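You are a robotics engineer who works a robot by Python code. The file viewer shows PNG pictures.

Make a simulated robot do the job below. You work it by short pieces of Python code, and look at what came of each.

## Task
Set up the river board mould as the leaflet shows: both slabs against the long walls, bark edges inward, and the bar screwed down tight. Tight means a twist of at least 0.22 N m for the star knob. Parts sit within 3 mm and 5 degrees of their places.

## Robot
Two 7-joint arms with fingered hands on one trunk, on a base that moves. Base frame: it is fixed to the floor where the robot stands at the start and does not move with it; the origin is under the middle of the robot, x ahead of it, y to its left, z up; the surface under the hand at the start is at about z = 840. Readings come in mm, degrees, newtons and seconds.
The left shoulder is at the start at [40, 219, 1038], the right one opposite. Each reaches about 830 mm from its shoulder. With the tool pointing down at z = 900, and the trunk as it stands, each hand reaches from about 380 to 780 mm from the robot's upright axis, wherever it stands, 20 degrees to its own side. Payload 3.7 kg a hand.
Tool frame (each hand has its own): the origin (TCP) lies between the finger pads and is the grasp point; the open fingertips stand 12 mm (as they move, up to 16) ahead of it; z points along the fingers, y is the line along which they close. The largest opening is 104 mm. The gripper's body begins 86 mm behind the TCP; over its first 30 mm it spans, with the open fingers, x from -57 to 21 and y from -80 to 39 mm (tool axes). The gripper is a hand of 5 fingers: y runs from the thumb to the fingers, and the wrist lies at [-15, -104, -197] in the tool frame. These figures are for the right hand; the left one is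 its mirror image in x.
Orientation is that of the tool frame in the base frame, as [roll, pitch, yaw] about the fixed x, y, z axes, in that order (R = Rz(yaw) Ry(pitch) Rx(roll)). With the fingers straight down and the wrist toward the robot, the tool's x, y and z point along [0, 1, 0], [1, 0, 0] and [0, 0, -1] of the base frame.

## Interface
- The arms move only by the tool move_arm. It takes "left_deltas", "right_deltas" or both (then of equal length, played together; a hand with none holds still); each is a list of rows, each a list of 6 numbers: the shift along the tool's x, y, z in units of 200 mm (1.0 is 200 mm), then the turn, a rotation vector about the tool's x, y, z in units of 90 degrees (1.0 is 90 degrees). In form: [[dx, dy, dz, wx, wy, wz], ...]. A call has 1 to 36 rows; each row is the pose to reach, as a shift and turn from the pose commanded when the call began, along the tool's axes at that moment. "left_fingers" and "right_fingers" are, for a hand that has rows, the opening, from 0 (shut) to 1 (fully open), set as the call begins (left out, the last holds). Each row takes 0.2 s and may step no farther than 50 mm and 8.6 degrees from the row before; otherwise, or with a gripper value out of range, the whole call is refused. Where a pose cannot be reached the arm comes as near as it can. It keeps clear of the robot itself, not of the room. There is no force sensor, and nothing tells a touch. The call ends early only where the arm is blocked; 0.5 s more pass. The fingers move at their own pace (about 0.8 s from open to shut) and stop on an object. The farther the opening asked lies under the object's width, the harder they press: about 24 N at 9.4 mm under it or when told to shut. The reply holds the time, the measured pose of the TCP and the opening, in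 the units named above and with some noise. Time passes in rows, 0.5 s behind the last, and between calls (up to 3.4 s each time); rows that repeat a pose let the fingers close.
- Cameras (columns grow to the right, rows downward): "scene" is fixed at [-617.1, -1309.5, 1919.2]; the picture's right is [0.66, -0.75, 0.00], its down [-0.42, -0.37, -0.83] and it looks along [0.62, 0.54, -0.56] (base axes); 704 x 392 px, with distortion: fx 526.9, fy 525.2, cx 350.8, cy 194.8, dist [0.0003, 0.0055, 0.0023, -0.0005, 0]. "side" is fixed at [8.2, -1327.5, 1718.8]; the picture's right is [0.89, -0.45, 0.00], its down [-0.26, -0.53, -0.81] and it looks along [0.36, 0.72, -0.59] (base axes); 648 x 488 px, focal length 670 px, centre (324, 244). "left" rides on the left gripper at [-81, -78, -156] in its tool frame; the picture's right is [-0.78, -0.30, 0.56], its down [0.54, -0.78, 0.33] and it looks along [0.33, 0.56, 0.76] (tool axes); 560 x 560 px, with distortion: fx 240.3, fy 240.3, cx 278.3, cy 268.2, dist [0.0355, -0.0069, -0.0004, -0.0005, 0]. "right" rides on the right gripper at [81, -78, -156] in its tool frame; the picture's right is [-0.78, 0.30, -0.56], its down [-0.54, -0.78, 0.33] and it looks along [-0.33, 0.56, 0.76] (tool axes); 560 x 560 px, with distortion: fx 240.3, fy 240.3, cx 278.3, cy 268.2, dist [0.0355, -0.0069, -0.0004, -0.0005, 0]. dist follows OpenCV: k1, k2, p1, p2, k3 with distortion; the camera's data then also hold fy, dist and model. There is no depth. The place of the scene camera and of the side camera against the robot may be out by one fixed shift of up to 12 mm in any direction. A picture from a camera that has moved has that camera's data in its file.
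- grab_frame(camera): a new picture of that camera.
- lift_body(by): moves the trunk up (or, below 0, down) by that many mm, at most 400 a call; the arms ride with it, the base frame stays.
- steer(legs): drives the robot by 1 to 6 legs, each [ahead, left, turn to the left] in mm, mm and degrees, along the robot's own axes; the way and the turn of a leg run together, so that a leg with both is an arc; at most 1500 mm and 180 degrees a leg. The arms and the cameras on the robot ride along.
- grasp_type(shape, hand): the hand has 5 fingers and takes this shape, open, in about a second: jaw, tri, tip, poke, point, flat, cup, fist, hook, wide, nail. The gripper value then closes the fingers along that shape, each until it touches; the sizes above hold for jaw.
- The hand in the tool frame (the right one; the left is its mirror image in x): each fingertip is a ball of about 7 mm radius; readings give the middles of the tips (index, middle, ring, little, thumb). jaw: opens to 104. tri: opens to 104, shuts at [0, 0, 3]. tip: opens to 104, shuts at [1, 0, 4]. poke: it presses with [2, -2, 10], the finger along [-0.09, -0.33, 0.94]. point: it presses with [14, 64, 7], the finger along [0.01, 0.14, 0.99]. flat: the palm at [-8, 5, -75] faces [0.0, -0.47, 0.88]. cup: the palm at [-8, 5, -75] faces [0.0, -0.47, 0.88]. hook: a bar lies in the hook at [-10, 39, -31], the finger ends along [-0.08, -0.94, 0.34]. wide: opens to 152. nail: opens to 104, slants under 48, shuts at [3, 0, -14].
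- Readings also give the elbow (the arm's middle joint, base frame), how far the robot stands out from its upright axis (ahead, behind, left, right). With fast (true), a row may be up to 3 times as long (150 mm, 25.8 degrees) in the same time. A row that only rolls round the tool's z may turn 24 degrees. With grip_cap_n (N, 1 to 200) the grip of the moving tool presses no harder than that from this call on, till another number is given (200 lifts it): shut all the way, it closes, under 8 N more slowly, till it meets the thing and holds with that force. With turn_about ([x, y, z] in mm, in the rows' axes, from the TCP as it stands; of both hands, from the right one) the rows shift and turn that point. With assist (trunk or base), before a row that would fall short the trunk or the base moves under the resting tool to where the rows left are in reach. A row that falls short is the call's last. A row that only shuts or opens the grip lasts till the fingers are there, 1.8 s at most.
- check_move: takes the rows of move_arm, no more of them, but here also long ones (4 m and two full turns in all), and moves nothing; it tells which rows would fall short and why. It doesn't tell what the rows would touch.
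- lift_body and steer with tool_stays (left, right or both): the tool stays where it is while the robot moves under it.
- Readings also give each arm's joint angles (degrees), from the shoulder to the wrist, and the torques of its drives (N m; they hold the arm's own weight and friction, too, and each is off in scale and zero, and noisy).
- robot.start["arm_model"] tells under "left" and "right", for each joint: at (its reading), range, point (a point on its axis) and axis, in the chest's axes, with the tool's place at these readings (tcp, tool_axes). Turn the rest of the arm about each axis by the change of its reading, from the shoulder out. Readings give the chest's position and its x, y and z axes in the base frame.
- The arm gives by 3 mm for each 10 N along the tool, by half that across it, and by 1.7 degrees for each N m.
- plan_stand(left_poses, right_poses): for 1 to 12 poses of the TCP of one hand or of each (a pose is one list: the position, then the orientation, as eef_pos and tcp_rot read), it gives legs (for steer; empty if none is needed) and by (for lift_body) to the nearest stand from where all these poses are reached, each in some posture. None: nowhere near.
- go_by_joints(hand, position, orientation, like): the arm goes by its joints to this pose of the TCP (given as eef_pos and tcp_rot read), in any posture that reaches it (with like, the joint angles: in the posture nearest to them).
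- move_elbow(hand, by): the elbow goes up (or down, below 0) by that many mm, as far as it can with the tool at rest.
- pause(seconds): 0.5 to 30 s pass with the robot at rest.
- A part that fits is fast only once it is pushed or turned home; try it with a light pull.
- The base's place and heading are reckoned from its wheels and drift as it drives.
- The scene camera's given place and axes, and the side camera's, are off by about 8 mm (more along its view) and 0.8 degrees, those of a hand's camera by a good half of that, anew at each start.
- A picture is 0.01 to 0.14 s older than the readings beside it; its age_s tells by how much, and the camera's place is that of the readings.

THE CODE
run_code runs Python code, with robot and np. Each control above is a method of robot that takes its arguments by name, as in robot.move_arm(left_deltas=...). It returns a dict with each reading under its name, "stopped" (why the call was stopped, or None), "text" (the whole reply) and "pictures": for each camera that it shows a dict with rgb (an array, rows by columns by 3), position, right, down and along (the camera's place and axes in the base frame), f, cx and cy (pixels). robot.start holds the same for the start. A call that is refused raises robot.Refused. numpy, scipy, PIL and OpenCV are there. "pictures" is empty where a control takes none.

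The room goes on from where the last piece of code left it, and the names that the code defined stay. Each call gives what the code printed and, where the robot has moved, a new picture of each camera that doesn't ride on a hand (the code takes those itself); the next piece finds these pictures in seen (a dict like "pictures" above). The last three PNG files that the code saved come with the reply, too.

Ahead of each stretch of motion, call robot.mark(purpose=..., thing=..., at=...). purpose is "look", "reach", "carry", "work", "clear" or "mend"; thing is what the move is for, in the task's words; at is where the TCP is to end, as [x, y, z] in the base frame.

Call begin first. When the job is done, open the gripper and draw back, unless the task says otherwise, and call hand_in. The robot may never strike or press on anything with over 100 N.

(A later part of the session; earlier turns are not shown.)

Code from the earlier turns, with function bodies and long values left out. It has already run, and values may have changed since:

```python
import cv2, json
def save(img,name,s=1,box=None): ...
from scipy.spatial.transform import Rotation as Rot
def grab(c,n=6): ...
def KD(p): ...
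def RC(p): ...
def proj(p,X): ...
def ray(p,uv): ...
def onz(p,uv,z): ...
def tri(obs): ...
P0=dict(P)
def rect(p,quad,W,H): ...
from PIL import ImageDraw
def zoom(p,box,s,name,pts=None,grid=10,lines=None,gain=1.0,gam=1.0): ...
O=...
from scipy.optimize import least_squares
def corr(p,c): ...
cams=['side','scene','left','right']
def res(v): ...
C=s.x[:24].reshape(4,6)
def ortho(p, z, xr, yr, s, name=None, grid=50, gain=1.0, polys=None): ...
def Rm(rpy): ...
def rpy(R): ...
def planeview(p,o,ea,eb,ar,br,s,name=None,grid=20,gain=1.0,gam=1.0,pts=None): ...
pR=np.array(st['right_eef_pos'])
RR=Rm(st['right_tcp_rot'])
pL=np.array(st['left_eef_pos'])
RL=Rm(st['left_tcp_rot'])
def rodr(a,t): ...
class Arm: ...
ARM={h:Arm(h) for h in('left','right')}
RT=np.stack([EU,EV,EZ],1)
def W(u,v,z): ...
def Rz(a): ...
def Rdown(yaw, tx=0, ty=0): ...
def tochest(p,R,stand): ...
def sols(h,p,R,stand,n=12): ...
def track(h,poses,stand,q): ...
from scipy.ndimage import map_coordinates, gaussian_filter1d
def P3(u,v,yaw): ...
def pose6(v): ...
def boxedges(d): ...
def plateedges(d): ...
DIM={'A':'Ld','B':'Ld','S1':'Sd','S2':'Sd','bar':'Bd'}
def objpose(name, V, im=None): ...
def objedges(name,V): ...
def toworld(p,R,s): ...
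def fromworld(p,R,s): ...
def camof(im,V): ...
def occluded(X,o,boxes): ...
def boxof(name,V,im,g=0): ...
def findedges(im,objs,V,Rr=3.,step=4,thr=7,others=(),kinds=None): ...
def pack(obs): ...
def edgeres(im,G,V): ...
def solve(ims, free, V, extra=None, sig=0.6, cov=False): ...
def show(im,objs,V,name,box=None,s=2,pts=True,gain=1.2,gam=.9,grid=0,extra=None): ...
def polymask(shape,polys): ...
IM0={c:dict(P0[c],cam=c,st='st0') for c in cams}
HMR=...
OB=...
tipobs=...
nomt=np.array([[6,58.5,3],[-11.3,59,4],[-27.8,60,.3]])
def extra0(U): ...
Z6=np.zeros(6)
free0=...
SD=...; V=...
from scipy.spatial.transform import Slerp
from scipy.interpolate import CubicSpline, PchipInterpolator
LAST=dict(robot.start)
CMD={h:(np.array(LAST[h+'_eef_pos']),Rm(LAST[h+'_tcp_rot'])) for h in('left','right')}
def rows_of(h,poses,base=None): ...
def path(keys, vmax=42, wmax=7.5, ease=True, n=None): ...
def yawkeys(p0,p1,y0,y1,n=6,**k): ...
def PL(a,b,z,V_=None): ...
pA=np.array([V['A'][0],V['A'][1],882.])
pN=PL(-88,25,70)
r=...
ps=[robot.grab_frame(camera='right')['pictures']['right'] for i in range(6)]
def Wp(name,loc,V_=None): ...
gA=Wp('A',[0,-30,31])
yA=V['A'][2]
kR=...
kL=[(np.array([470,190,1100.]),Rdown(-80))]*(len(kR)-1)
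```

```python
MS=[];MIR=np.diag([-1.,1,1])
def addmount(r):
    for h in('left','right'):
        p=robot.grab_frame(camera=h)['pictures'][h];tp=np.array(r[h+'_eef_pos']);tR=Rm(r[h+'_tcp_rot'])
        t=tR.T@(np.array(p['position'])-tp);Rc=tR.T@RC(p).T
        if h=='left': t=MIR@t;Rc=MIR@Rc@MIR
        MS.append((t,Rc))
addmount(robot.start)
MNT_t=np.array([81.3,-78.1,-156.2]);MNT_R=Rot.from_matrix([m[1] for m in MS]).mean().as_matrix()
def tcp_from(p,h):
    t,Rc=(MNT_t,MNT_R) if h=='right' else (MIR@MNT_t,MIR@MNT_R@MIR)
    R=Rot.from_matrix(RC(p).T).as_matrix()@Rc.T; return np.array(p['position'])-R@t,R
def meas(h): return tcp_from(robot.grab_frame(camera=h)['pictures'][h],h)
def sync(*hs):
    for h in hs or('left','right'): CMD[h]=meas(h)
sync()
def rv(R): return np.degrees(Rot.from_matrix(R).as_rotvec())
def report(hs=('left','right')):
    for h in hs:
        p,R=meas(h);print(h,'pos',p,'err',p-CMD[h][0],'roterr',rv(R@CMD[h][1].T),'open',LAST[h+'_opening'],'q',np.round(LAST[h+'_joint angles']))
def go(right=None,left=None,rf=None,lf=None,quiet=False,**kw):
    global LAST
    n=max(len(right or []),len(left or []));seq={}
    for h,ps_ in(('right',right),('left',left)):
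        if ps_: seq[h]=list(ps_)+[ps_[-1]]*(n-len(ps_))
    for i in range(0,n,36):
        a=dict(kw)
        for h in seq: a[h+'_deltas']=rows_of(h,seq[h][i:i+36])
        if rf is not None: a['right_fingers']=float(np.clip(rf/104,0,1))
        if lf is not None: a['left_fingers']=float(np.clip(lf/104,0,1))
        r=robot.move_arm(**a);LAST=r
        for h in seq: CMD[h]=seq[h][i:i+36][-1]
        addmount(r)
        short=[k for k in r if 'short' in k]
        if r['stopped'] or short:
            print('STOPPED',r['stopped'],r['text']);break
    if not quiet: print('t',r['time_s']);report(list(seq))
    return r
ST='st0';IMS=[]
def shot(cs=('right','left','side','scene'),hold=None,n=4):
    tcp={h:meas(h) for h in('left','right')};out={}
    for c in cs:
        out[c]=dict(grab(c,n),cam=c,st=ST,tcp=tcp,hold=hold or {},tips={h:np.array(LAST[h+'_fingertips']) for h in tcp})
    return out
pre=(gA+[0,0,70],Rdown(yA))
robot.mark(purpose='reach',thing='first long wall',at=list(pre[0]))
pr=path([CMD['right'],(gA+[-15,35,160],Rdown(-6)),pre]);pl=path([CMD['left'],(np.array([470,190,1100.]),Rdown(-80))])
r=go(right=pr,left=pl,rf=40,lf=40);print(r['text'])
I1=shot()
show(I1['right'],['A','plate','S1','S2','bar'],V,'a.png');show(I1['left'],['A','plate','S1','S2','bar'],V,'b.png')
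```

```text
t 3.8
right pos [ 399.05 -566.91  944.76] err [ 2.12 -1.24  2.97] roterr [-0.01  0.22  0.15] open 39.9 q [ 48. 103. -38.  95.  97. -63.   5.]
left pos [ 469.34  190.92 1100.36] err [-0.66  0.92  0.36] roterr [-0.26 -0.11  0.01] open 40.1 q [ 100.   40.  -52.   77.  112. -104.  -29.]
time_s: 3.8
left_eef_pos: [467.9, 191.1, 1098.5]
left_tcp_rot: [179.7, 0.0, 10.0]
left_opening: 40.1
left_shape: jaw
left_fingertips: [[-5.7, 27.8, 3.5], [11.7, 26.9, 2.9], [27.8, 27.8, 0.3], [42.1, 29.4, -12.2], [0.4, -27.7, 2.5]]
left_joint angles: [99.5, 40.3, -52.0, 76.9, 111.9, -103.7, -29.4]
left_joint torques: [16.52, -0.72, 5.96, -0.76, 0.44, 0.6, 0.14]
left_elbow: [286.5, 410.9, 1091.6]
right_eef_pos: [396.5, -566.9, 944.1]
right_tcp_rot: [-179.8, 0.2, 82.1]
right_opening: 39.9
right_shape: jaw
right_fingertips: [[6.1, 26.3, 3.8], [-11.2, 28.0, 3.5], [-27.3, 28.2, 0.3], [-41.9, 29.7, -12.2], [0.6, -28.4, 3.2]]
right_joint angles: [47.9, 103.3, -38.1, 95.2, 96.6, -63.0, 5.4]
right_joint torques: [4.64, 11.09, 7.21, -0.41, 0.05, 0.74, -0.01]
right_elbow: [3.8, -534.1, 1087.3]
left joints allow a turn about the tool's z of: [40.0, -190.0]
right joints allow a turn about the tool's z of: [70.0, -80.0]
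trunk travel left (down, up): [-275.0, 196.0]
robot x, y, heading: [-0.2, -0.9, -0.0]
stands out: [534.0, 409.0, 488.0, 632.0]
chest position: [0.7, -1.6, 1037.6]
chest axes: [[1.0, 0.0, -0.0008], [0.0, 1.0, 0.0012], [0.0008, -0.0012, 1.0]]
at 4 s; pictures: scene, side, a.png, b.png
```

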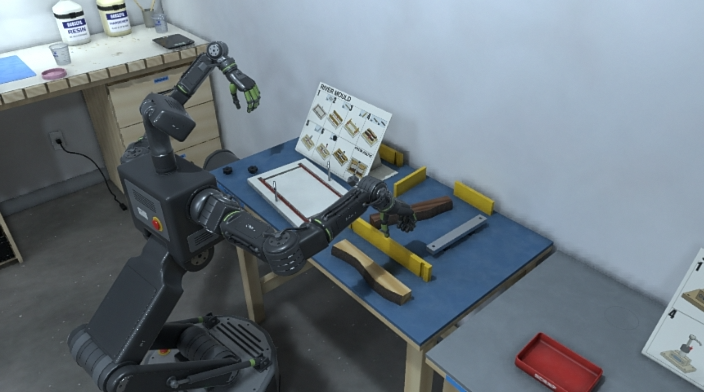

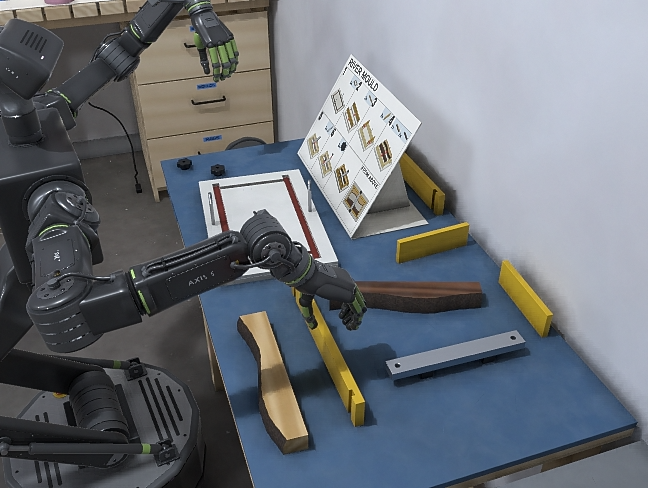

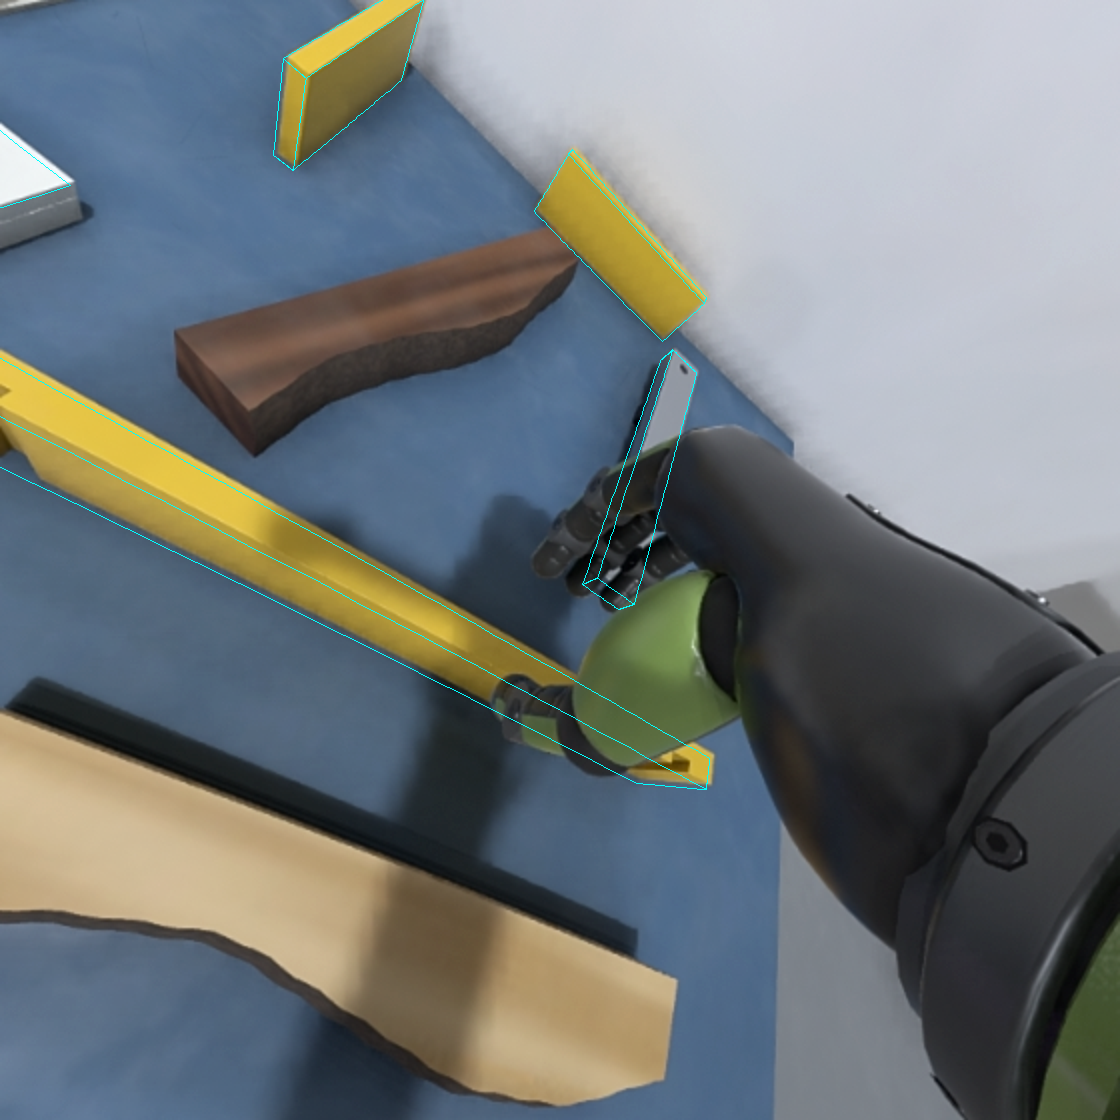

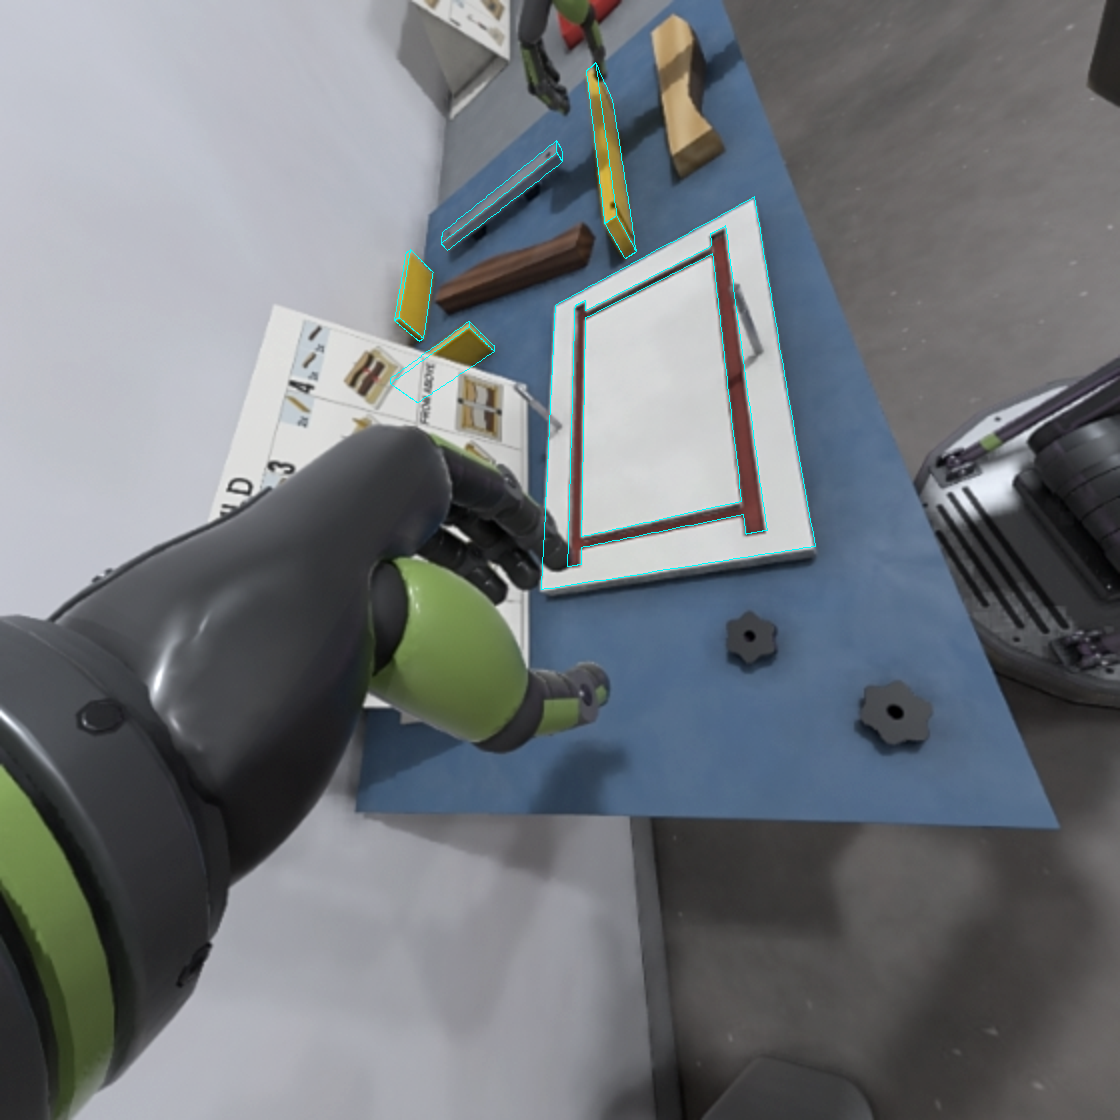

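```python
for t,Rc in MS: print(t,rv(Rc@MNT_R.T))
def handmask(im,h=None):
    # own hand: fixed part plus fingers from the tip readings
    h=im['cam'];m=np.zeros((560,560),np.uint8)
    body=[(322,235),(345,208),(380,208),(560,320),(560,560),(470,560),(400,440),(368,365),(310,392),(275,380),(278,335),(295,303),(335,283),(322,265)]
    if h=='left': body=[(556-u,v) for u,v in body]
    cv2.fillPoly(m,[np.array(body,np.int32)],1)
    q=corr(im,V['c_'+h]);tp,tR=im['tcp'][h];sx=1 if h=='right' else -1
    for i,t in enumerate(im['tips'][h]):
        base=np.array([[8,25,-80],[-12,27,-82],[-30,25,-80],[-48,22,-75],[3,-30,-90]][i])*[sx,1,1]
        for s in np.linspace(0,1,12):
            for bul in(0,1):
                c=base+(t-base)*s+bul*np.array([0,(18 if i<4 else -8)*np.sin(np.pi*s),0]);Xw=tp+tR@c
                u=proj(q,Xw)[0];d=np.linalg.norm(Xw-q['position']);cv2.circle(m,(int(u[0]),int(u[1])),int((11 if i<4 else 13)/d*250+2),1,-1)
    return m
def addpoly(im,*polys):
    m=polymask(im['rgb'].shape,polys); im['mask']=m if im.get('mask') is None else im['mask']|m
for h in('left','right'): I1[h]['mask']=handmask(I1[h])
addpoly(I1['left'],[(135,150),(265,190),(265,360),(100,360)])
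CAL=[(IM0[c],OB[c]) for c in cams]+[(I1['right'],['plate','A','S1','S2','bar']),(I1['left'],['plate','A','S1','S2','bar'])]
J=[.3,.3,.3,.03,.03,.03]
fr=dict(free0)
for i,(im,ob) in enumerate(CAL):
    if im['cam'] in('left','right'): im['jit']='j%d'%i;V[im['jit']]=np.zeros(6);fr[im['jit']]=(Z6,J)
for Rr in [3,1.5]:
    for im,ob in CAL: im['G']=pack(findedges(im,ob,V,Rr))
    V,SD=solve([im for im,ob in CAL],fr,V,extra0,cov=True)
for k in fr: print(k,V[k],SD[k])
for im,ob in CAL: r=edgeres(im,im['G'],V);print(im['cam'],len(r),np.median(abs(r)))
tp,tR=meas('right');Sd_=camof(I1['side'],V)
planeview(Sd_,tp+tR@[-12,0,0],tR[:,1],tR[:,2],(-120,110),(-180,60),5,'a.png',gain=1.3,gam=.7,pts=np.array(LAST['right_fingertips'])[:,1:],grid=10)
planeview(camof(I1['left'],V),tp+tR@[-12,0,0],tR[:,1],tR[:,2],(-120,110),(-180,60),4,'b.png',gain=1.3,gam=.7,pts=np.array(LAST['right_fingertips'])[:,1:],grid=10)
show(I1['right'],['A','plate','S1','S2','bar'],V,'c.png',(0,0,400,420),3)
```

```text
[  81.59  -77.42 -156.11] [-0.02  0.02  0.02]
[  82.27  -79.   -156.56] [ 0.02 -0.02 -0.02]
[  80.1   -77.57 -158.01] [ 0.03 -0.06  0.01]
[  81.23  -75.5  -157.12] [0.02 0.16 0.02]
c_side [ 1.82 -3.75  2.72  0.3   0.05  0.18] [2.38 1.66 2.11 0.06 0.08 0.07]
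c_scene [ 2.3   2.1   2.52  0.35 -0.61  0.75] [4.12 3.43 3.58 0.11 0.12 0.09]
c_left [ 0.69  5.14  1.2   0.1  -0.04 -0.18] [0.74 0.64 0.91 0.07 0.07 0.08]
c_right [ 5.28  3.01  9.79  0.1  -0.06  0.14] [0.79 0.71 1.04 0.07 0.07 0.08]
plate [ 459.21 -111.6   861.86    0.      0.    -12.98] [0.47 0.43 0.98 0.   0.   0.09]
pd [128.44 200.55  21.5   80.13  96.55 180.53 150.06 162.33   5.  ] [0.17 0.24 0.   0.13 0.14 0.62 0.21 0.27 0.  ]
zt [840.53] [1.1]
Ld [ 16.12 361.51  55.09] [0.09 1.08 0.34]
Sd [ 11.91 170.74  55.11] [0.15 0.51 0.29]
Bd [ 32.06 257.16  15.75] [0.29 1.01 0.31]
barz [873.51] [1.07]
A [ 403.63 -537.27   -7.9 ] [0.87 0.9  0.09]
B [872.79 -82.18  -7.21] [1.15 1.86 0.42]
S1 [ 748.71 -377.5   -93.6 ] [0.96 0.61 0.12]
S2 [ 804.49 -608.69  -10.79] [1.21 0.88 0.2 ]
bar [ 596.78 -674.37  -99.14] [1.21 0.87 0.14]
j2 [-0.16  0.04 -0.06  0.   -0.   -0.01] [0.29 0.29 0.29 0.03 0.03 0.03]
j3 [ 0.46 -0.27  0.09  0.03  0.04  0.  ] [0.27 0.28 0.28 0.03 0.03 0.03]
j4 [-0.43  0.29 -0.04 -0.03 -0.04 -0.  ] [0.27 0.28 0.28 0.03 0.03 0.03]
j5 [ 0.16 -0.01  0.07 -0.    0.    0.  ] [0.29 0.3  0.29 0.03 0.03 0.03]
side 560 0.06614172306578273
scene 175 0.05776912004276932
left 399 0.0459661534538293
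right 311 0.045847931161361766
right 340 0.062110698529278495
left 258 0.08106002428377028
at 4 s; pictures: a.png, b.png, c.png
```

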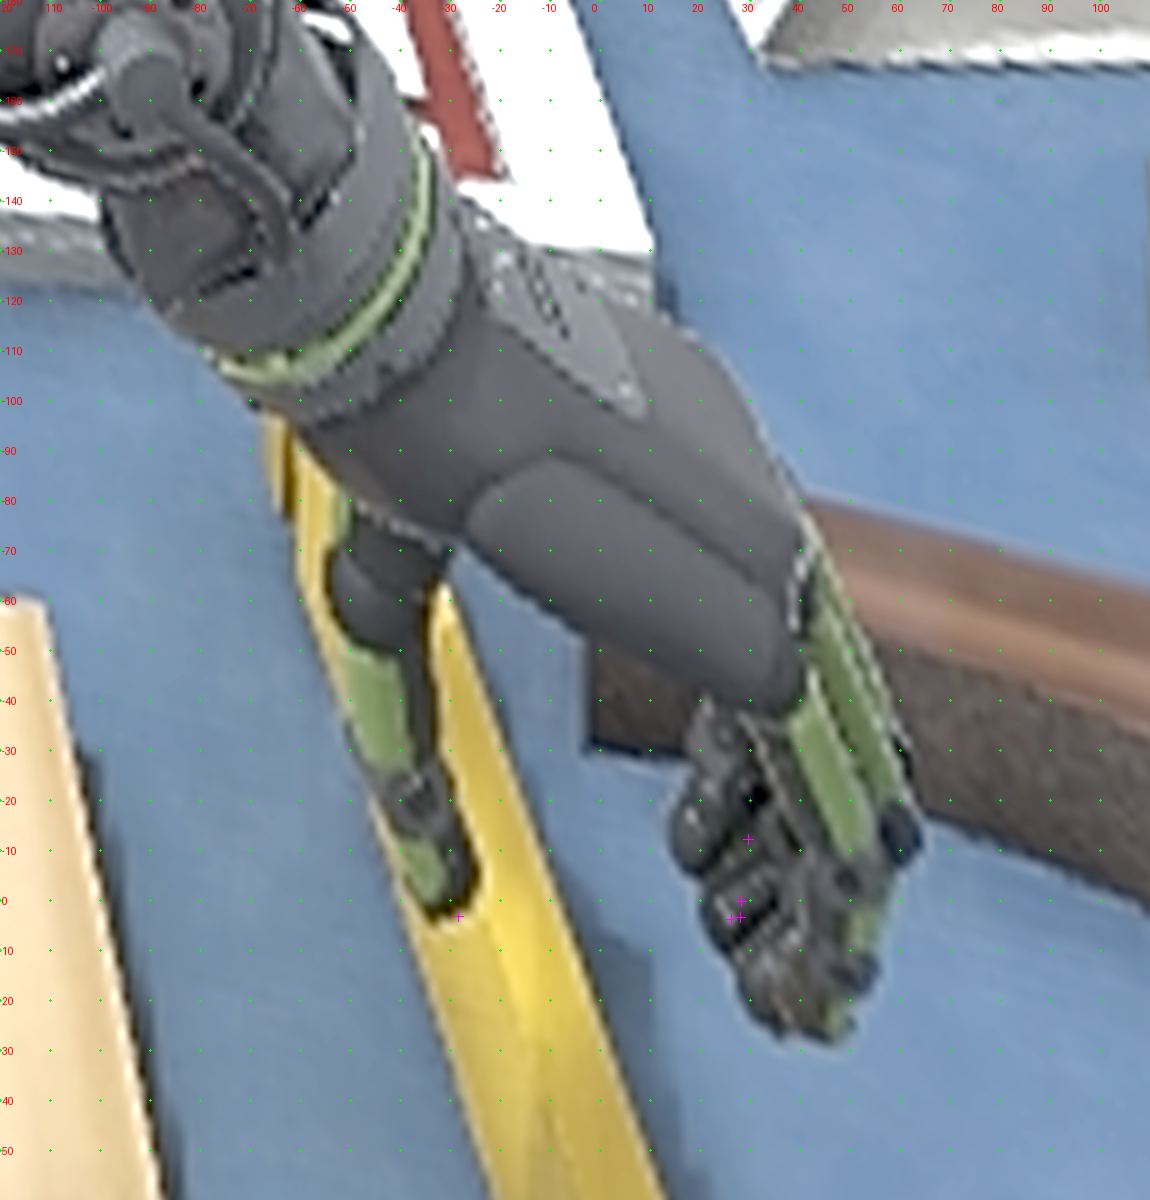

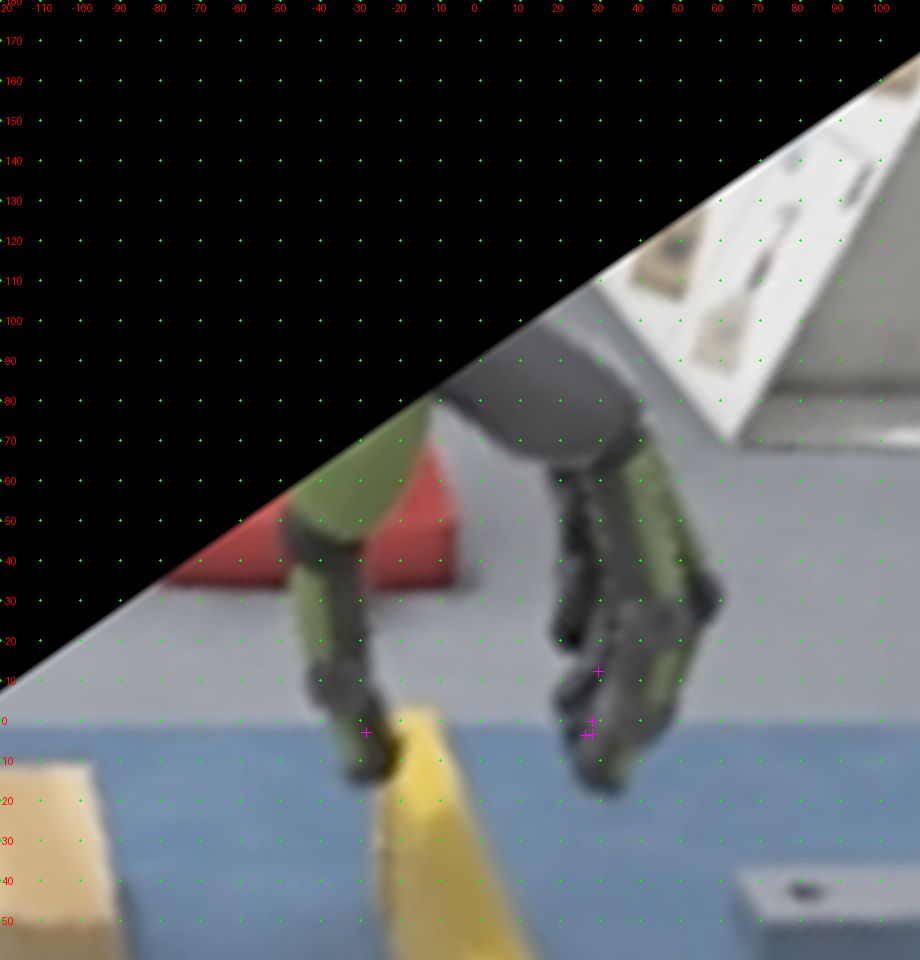

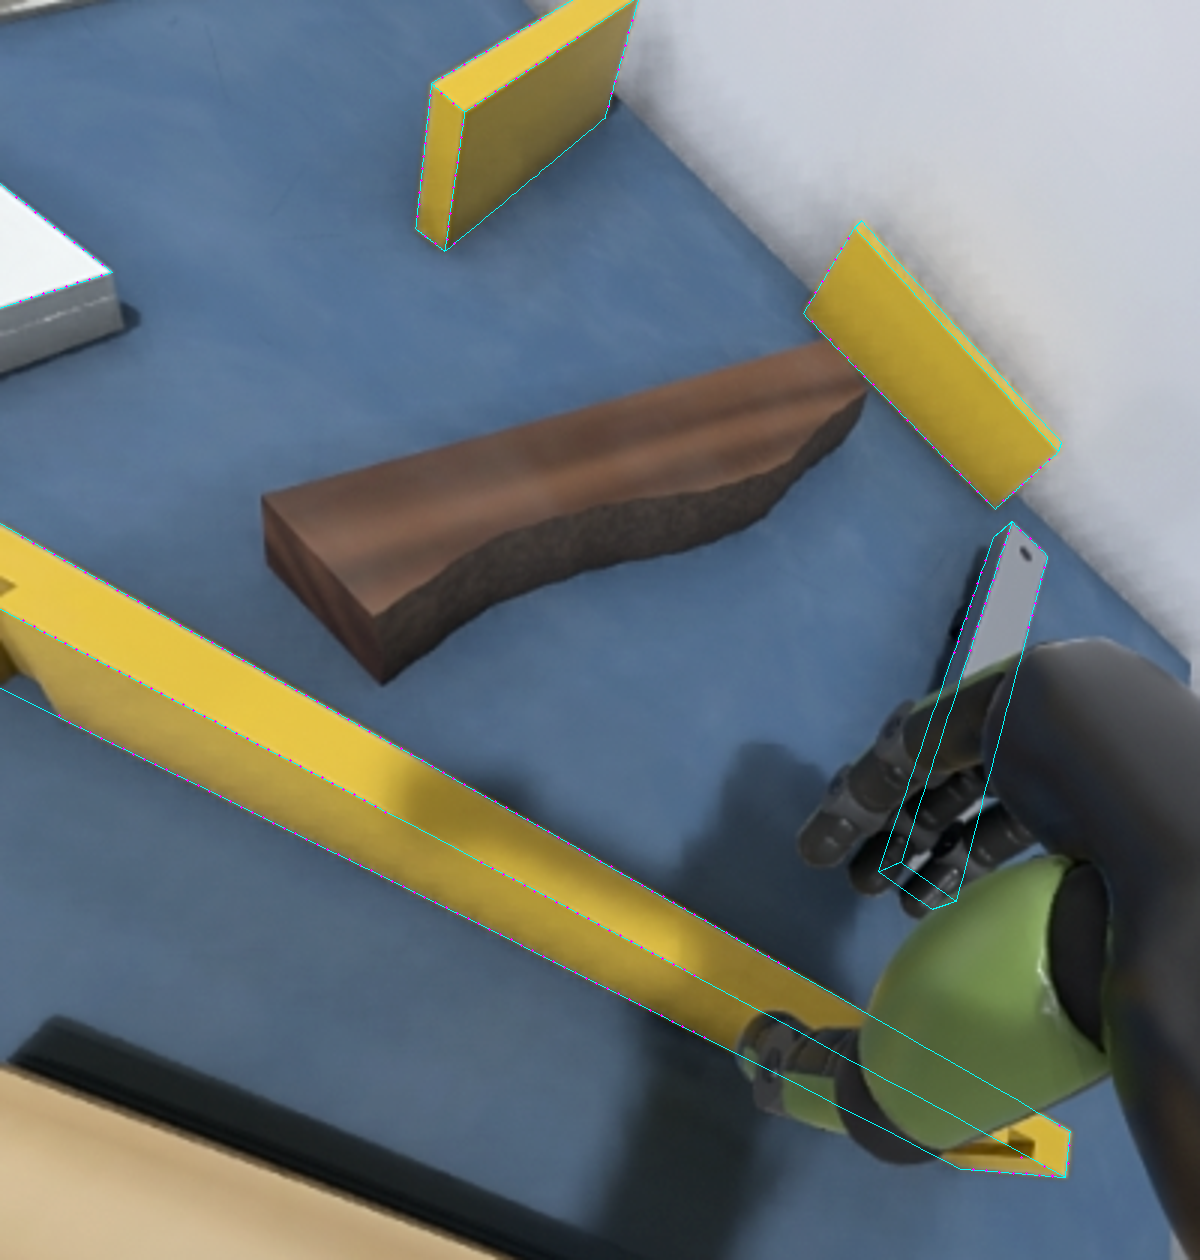

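```python
def line(h,p,R=None,step=25,n=None):
    p0,R0=CMD[h];R=R0 if R is None else R
    return path([(p0,R0),(np.array(p,float),R)],vmax=step,n=n)
def hold(h,n=1): return [CMD[h]]*n
sync()
gA=Wp('A',[0.4,-30,30]);yA=V['A'][2]
robot.mark(purpose='reach',thing='first long wall',at=list(gA))
go(right=line('right',gA,Rdown(yA)))
r=go(right=hold('right',3),rf=0)
print(LAST['right_fingertips'],LAST['right_joint torques'])
I2=shot(('right','side','left'))
show(I2['right'],['A'],V,'a.png');show(I2['side'],['A'],V,'b.png',(240,230,400,440),5)
```

```text
t 5.3
right pos [ 399.57 -565.83  867.05] err [-0.33  1.21 -3.48] roterr [ 0.03 -0.42 -0.03] open 39.9 q [ 46. 105. -51.  99.  96. -47.   6.]
t 7.4
right pos [ 399.89 -566.46  867.14] err [-0.01  0.58 -3.39] roterr [ 0.03 -0.41  0.12] open 10.4 q [ 46. 105. -51.  98.  96. -47.   6.]
[[5.5, 10.9, 3.9], [-9.3, 10.0, 3.8], [-28.4, 10.8, -0.8], [-42.1, 8.9, -11.8], [0.3, -14.0, 2.6]] [4.33, 10.88, 7.72, -0.53, -0.03, 0.77, 0.08]
at 7 s; pictures: scene, side, a.png, b.png
```

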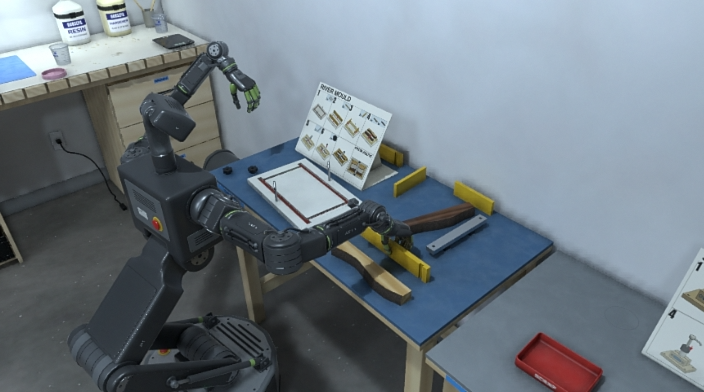

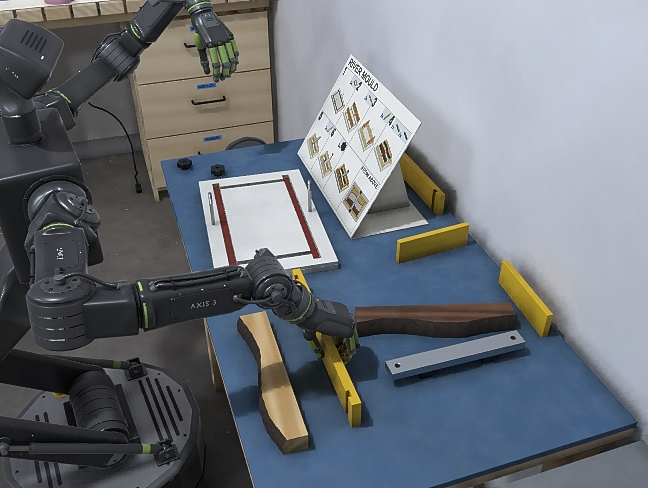

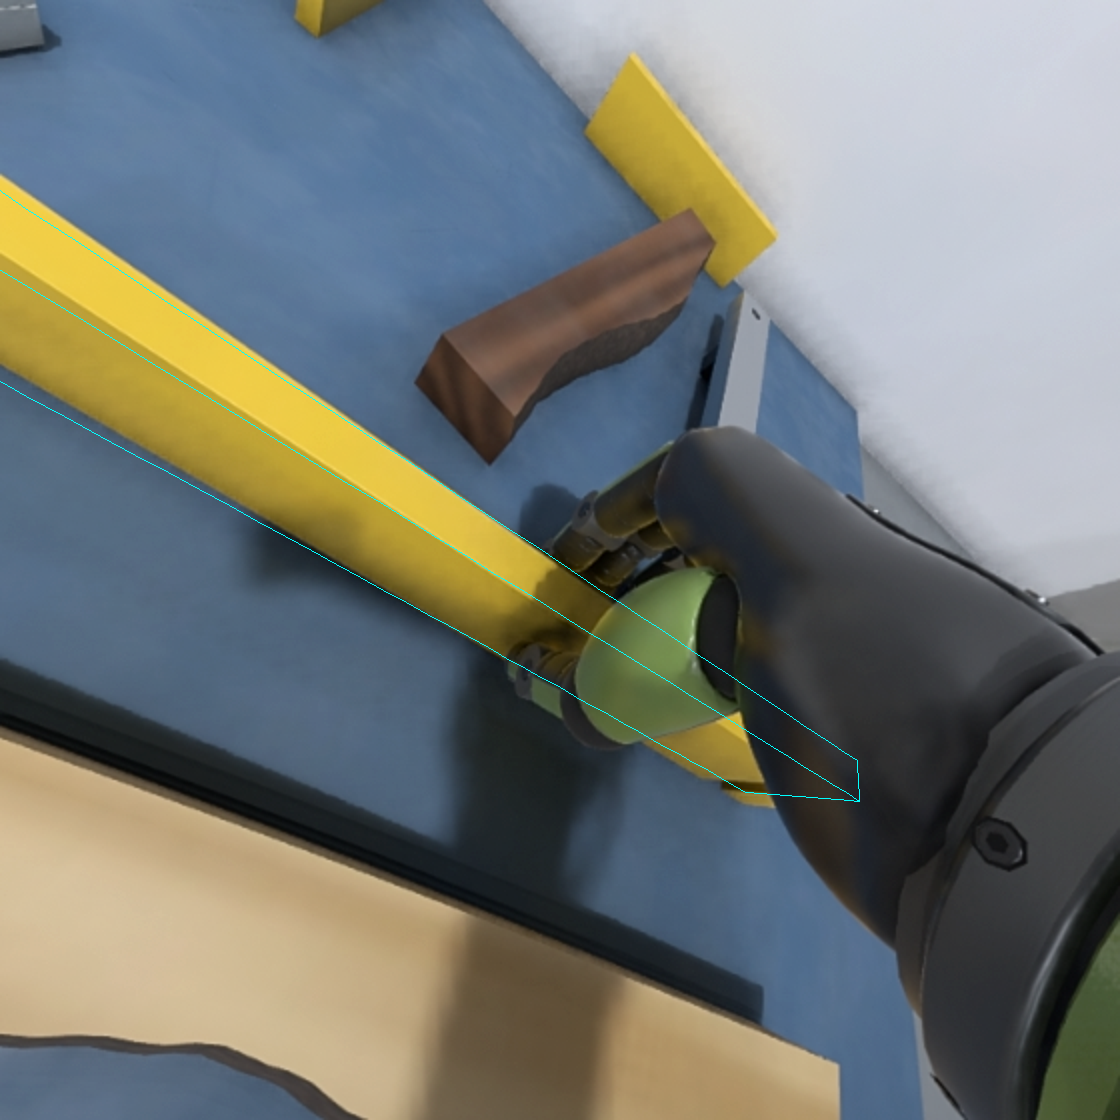

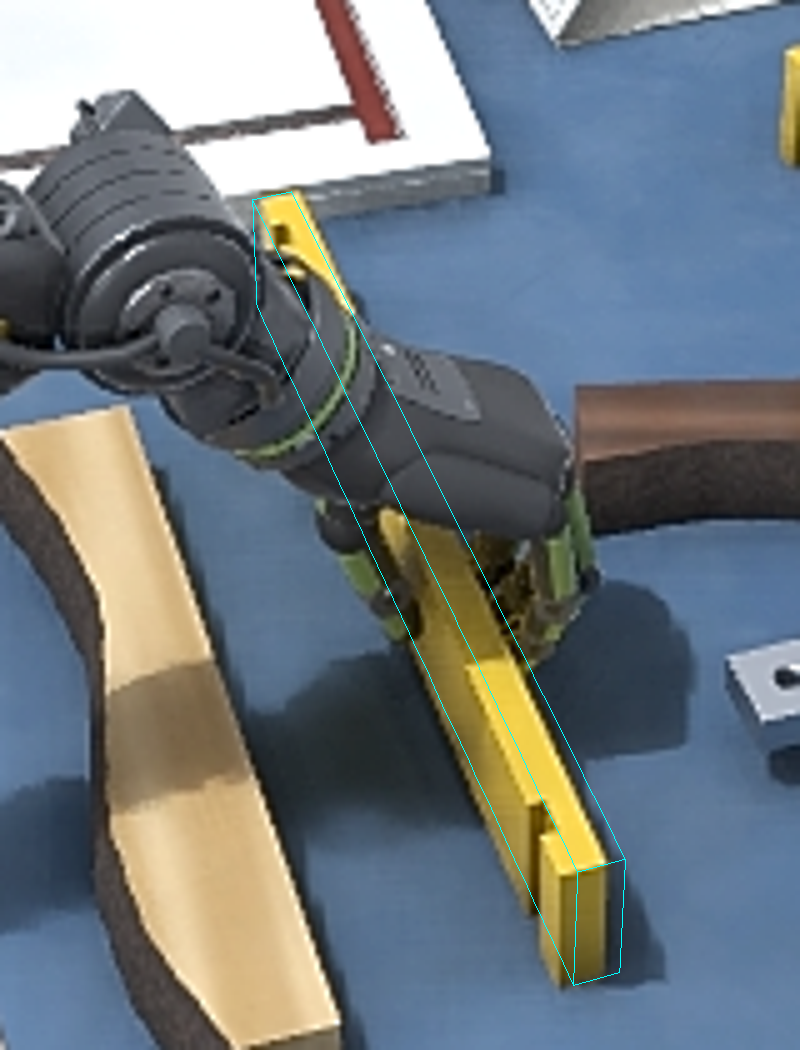

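```python
def topose6(p,R): return np.r_[p,rpy(R)]
def set_held(name,h,p,R):
    tp,tR=toworld(*meas(h),V[ST]);V[name]=topose6(tR.T@(p-tp),tR.T@R)
set_held('A#h','right',*objpose('A',V))
print(V['A#h'])
robot.mark(purpose='carry',thing='first long wall',at=list(PL(-88,30,24)))
go(right=path([CMD['right'],(CMD['right'][0]+[0,0,115],CMD['right'][1])],vmax=32))
print(LAST['right_joint torques'])
I3=shot(('right','side','left'),hold={'A#h':'right'})
show(I3['right'],['A#h'],V,'a.png');show(I3['side'],['A#h'],V,'b.png',(240,180,400,400),5);show(I3['left'],['A#h'],V,'c.png',(180,0,400,200),5)
```

```text
[ 29.39  -0.44  26.65 179.92  -0.41  90.12]
t 8.9
right pos [ 400.93 -567.06  983.67] err [ 1.02 -0.02 -1.86] roterr [-0.18 -0.33 -0.09] open 8.0 q [ 48. 100. -28.  92.  95. -72.   5.]
[4.89, 10.84, 8.27, -0.53, 0.01, 1.01, 0.02]
at 9 s; pictures: scene, side, a.png, b.png, c.png
```

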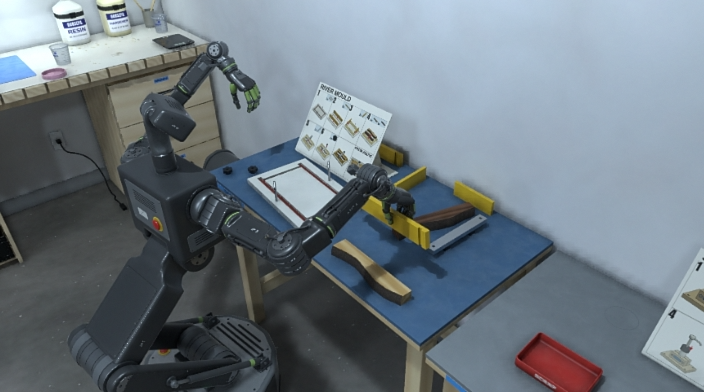

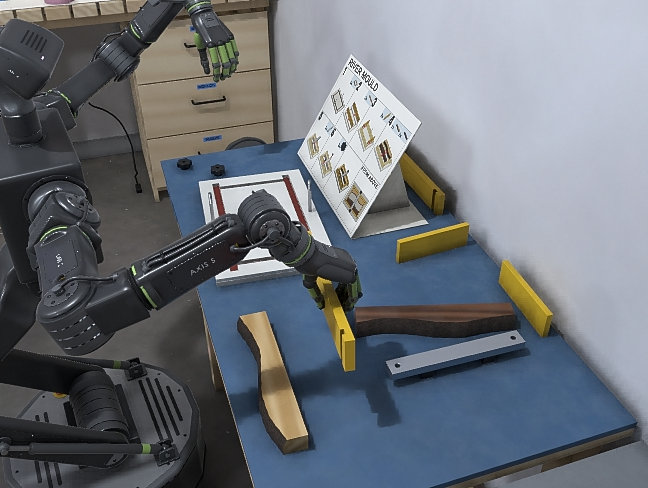

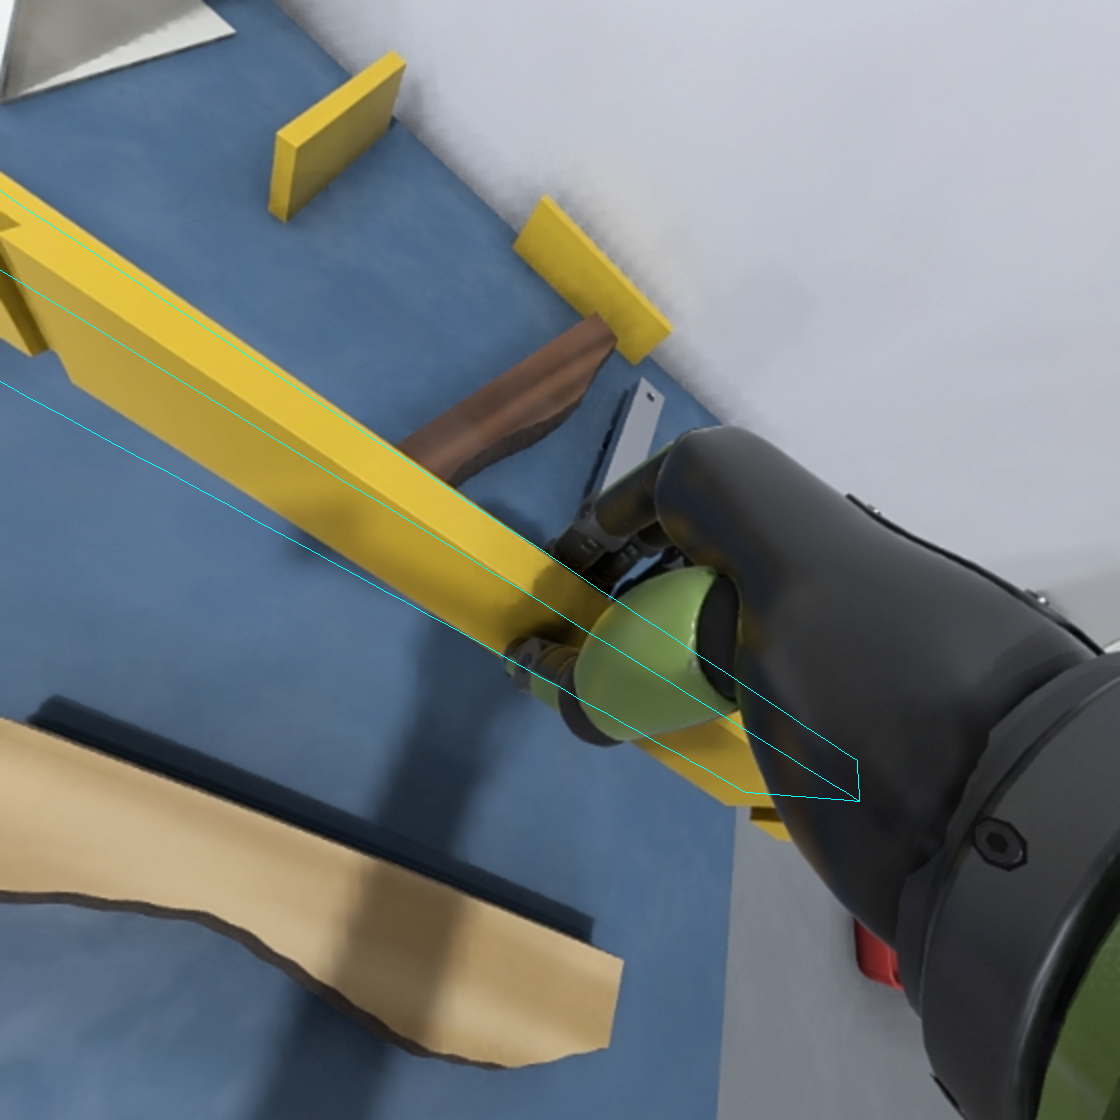

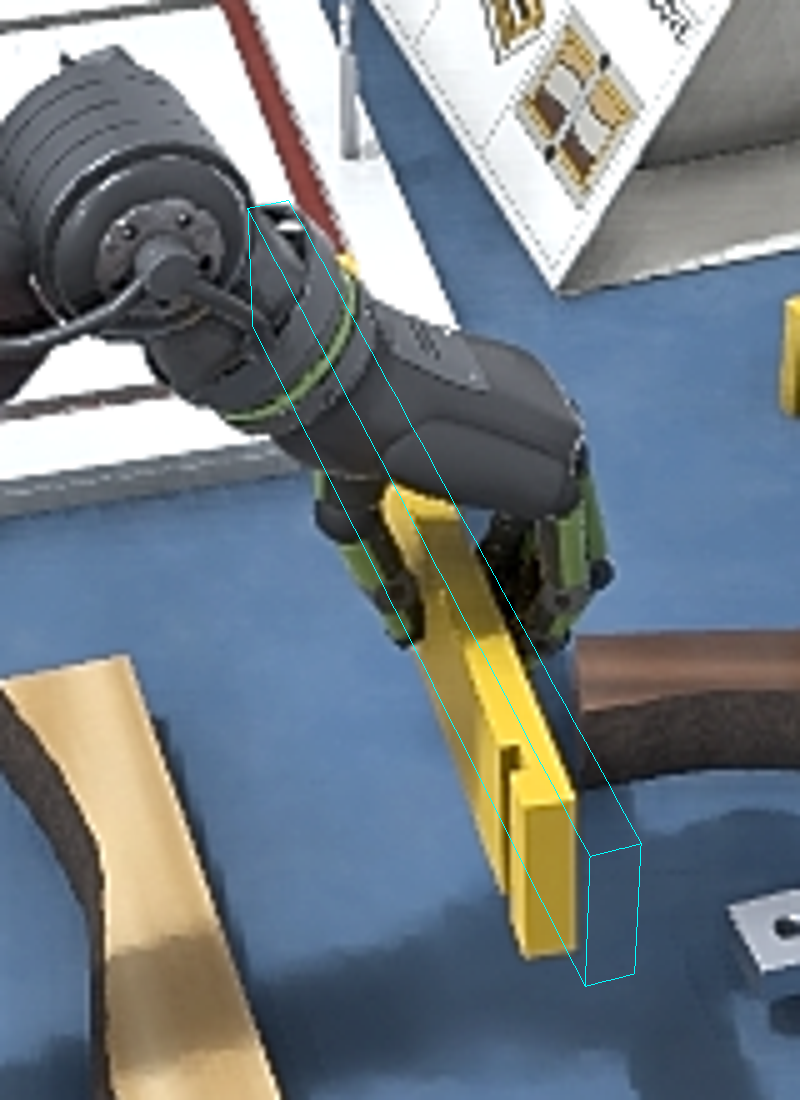

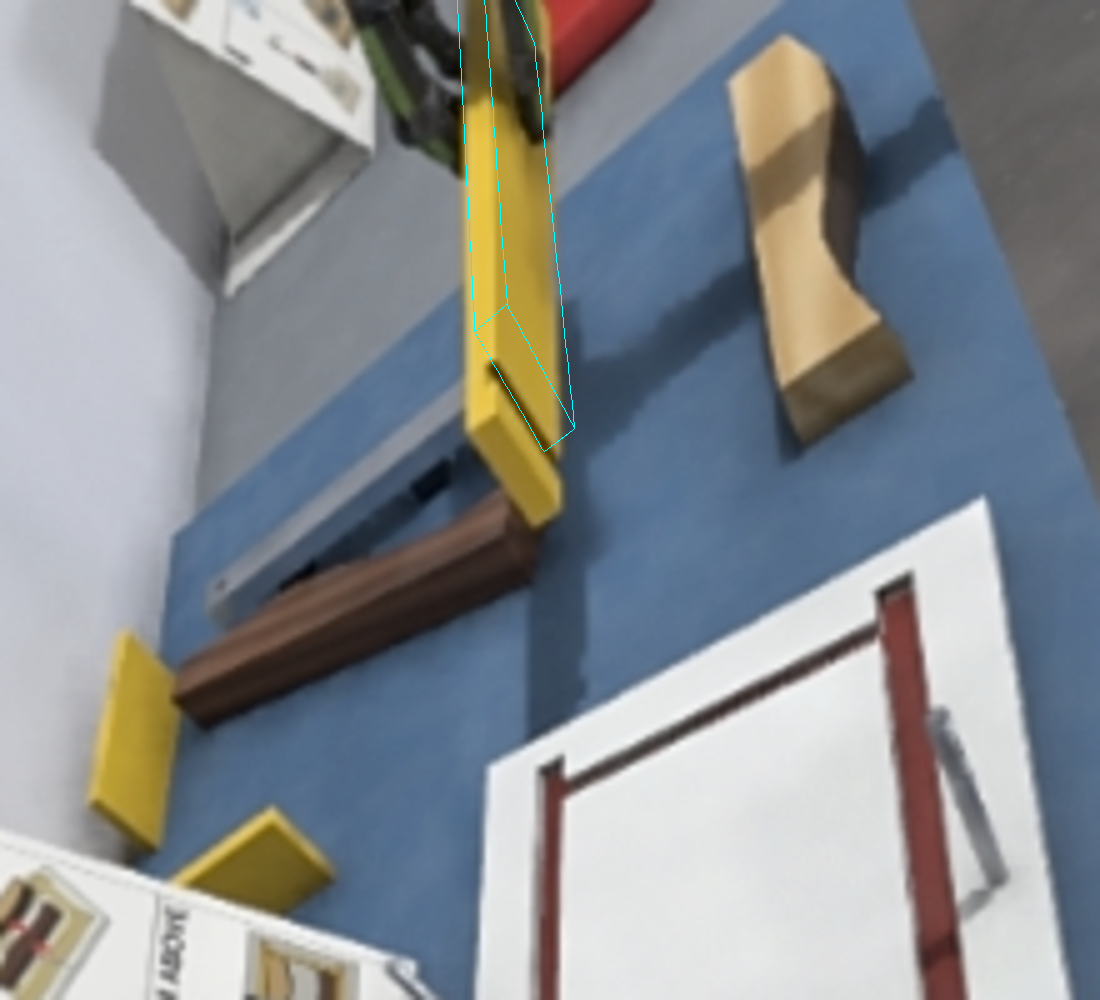

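```python
def fitpts(name,pts,V):
    # pts: list of (im, local point, uv)
    def f(x):
        U=dict(V);U[name]=x;r=[]
        for im,loc,uv in pts:
            p,R=objpose(name,U,im);r+=list(proj(camof(im,U),p+R@np.array(loc,float))[0]-uv)
        return np.r_[r,(x-V[name])*.01]
    s=least_squares(f,V[name]);V[name]=s.x;return s.fun[:-len(s.x)]
zz=lambda box,s,x,y:(box[0]+x/s-.5,box[1]+y/s-.5)
V['Ld']=np.array([16.1,360.6,55.1]);V['Sd']=np.array([12,170.4,55.1])
b=(240,180);c=(180,0)
print(fitpts('A#h',[(I3['side'],[-8,-180,55],zz(b,5,526,807)),(I3['side'],[8,-180,55],zz(b,5,576,795)),(I3['side'],[-8,-180,0],zz(b,5,526,958)),(I3['side'],[8,-180,0],zz(b,5,574,947)),
 (I3['left'],[8,180,55],zz(c,5,467,433)),(I3['left'],[-8,180,55],zz(c,5,498,410)),(I3['left'],[8,180,0],zz(c,5,535,528)),(I3['left'],[-8,180,0],zz(c,5,562,508)),(I3['right'],[-8,150,0],(36,191))],V))
def yellowmask(im,grow=2):
    I=im['rgb'].astype(float);y=((I[...,0]-I[...,2])>0.42*I[...,0])&(I[...,1]>.68*I[...,0])&(I[...,1]<.99*I[...,0])&(I[...,0]>35)
    return cv2.dilate(y.astype(np.uint8),np.ones((2*grow+1,)*2,np.uint8))
def armmask(im,h,q=None):
    # the arm h as seen by another camera
    cam=camof(im,V);m=np.zeros(im['rgb'].shape[:2],np.uint8);tp,tR=toworld(*im['tcp'][h],V[im['st']]);sx=1 if h=='right' else -1
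    sp=[]
    for i,t in enumerate(im['tips'][h]):
        base=np.array([[8,25,-80],[-12,27,-82],[-30,25,-80],[-48,22,-75],[3,-30,-90]][i])*[sx,1,1]
        for s in np.linspace(0,1,10):
            for bul in(0,1): sp.append((tp+tR@(base+(t-base)*s+bul*np.array([0,(24 if i<4 else -10)*np.sin(np.pi*s),0])),11 if i<4 else 15))
    for x in(-42,-18,6):
        for s in np.linspace(0,1,6): sp.append((tp+tR@np.array([sx*(x*(1-s*.4)-6*s),22-80*s,-85-45*s]),20))
    for c_,r_ in [((-15,-65,-145),40),((-15,-85,-170),42),((-15,-104,-197),56),((86,-86,-168),28)]: sp.append((tp+tR@(np.array(c_)*[sx,1,1]),r_))
    el=toworld(np.array(im['elb'][h]),np.eye(3),V[im['st']])[0];wr=tp+tR@np.array([-15*sx,-104,-197]);sh=toworld(im['sh'][h],np.eye(3),V[im['st']])[0]
    for s in np.linspace(0,1,12): sp+=[(wr+(el-wr)*s,52),(el+(sh-el)*s,66)]
    for Xw,r_ in sp:
        c=RC(cam)@(Xw-cam['position'])
        if c[2]<20 or np.hypot(c[0],c[1])>1.9*c[2]: continue
        u=proj(cam,Xw)[0];cv2.circle(m,(int(u[0]),int(u[1])),int(r_/c[2]*cam['f']*np.sqrt(np.linalg.norm(c)/c[2])+2),1,-1)
    return m
LEAF=None
def leafboxes():
    ims=[camof(IM0[c],V) for c in cams];T={k:tri([(camof(IM0[c],V),uv) for c,uv in O[k].items()])[0] for k in['lfTR','lfTL','lfBR','lfBL']}
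    ey=T['lfTL']-T['lfTR'];L=np.linalg.norm(ey);ey/=L;ez=T['lfTR']-T['lfBR'];ez-=ey*(ez@ey);H=np.linalg.norm(ez);ez/=H
    print({k:RT.T@v for k,v in T.items()})
    return [(T['lfBR'],np.stack([np.cross(ey,ez),ey,ez],1),np.array([-3,-6,-3.]),np.array([6,L+6,H+6]))]
LEAF=leafboxes()
def studboxes():
    p,R=pose6(V['plate']);return [(p,R,np.array([s*112-8,-8,0.]),np.array([s*112+8,8,87.])) for s in(-1,1)]
def prep(I):
    for c,im in I.items():
        if 'elb' not in im:
            im['elb']={h:LAST[h+'_elbow'] for h in('left','right')};ch=np.array(LAST['chest position']);ax=np.array(LAST['chest axes'])
            im['sh']={h:ch+np.array([40,s*219,0])@ax for h,s in(('left',1),('right',-1))}
        m=np.zeros(im['rgb'].shape[:2],np.uint8)
        for h in('left','right'): m|=handmask(im) if h==c else armmask(im,h)
        im['mask']=m;im['occ']=LEAF+studboxes()
    return I
def fit(I,objs,free,rr=(4,2,1.5),others=(),verbose=True,thr=7):
    global V
    for Rr in rr:
        for im in I.values(): im['G']=pack(findedges(im,objs,V,Rr,others=others,thr=thr))
        V,SD=solve(list(I.values()),free,V,cov=True)
    if verbose:
        for k in free: print(k,V[k],'sd',SD[k])
        print({c:(len(edgeres(im,im['G'],V)),round(float(np.median(abs(edgeres(im,im['G'],V)))),2) if im['G'] else None) for c,im in I.items()})
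H6=(None,[10,10,10,10,10,10])
prep(I3);fit(I3,['A#h'],{'A#h':H6})
I4=prep(shot(('right','side','left'),hold={'A#h':'right'}));fit(I4,['A#h'],{'A#h':H6})
show(I4['right'],['A#h'],V,'a.png');show(I4['side'],['A#h'],V,'b.png',(240,180,400,400),5)
print(LAST['right_fingertips'])
```

```text
[-0.6  -0.28  0.1   0.59 -0.09 -0.49  0.72  0.15 -0.11  0.   -0.44  0.46 -0.55 -0.41 -0.33  0.05 -0.23  0.39]
{'lfTR': array([ 795.57, -162.18, 1104.34]), 'lfTL': array([ 796.1 ,  258.81, 1103.58]), 'lfBR': array([ 646.08, -162.54,  843.26]), 'lfBL': array([642.79, 257.16, 846.28])}
A#h [ 23.38   1.76  30.73 171.89  -0.49  97.35] sd [1.02 0.2  0.36 0.16 0.09 0.08]
{'right': (231, 0.05), 'side': (41, 0.3), 'left': (27, 0.32)}
A#h [ 23.36   1.76  30.73 171.89  -0.49  97.35] sd [1.02 0.2  0.37 0.16 0.09 0.08]
{'right': (231, 0.05), 'side': (41, 0.29), 'left': (27, 0.32)}
[[5.2, 12.6, 4.4], [-9.3, 10.0, 3.8], [-28.0, 9.9, -0.9], [-43.4, 7.3, -12.3], [1.6, -14.0, 3.7]]
at 9 s; pictures: a.png, b.png
```

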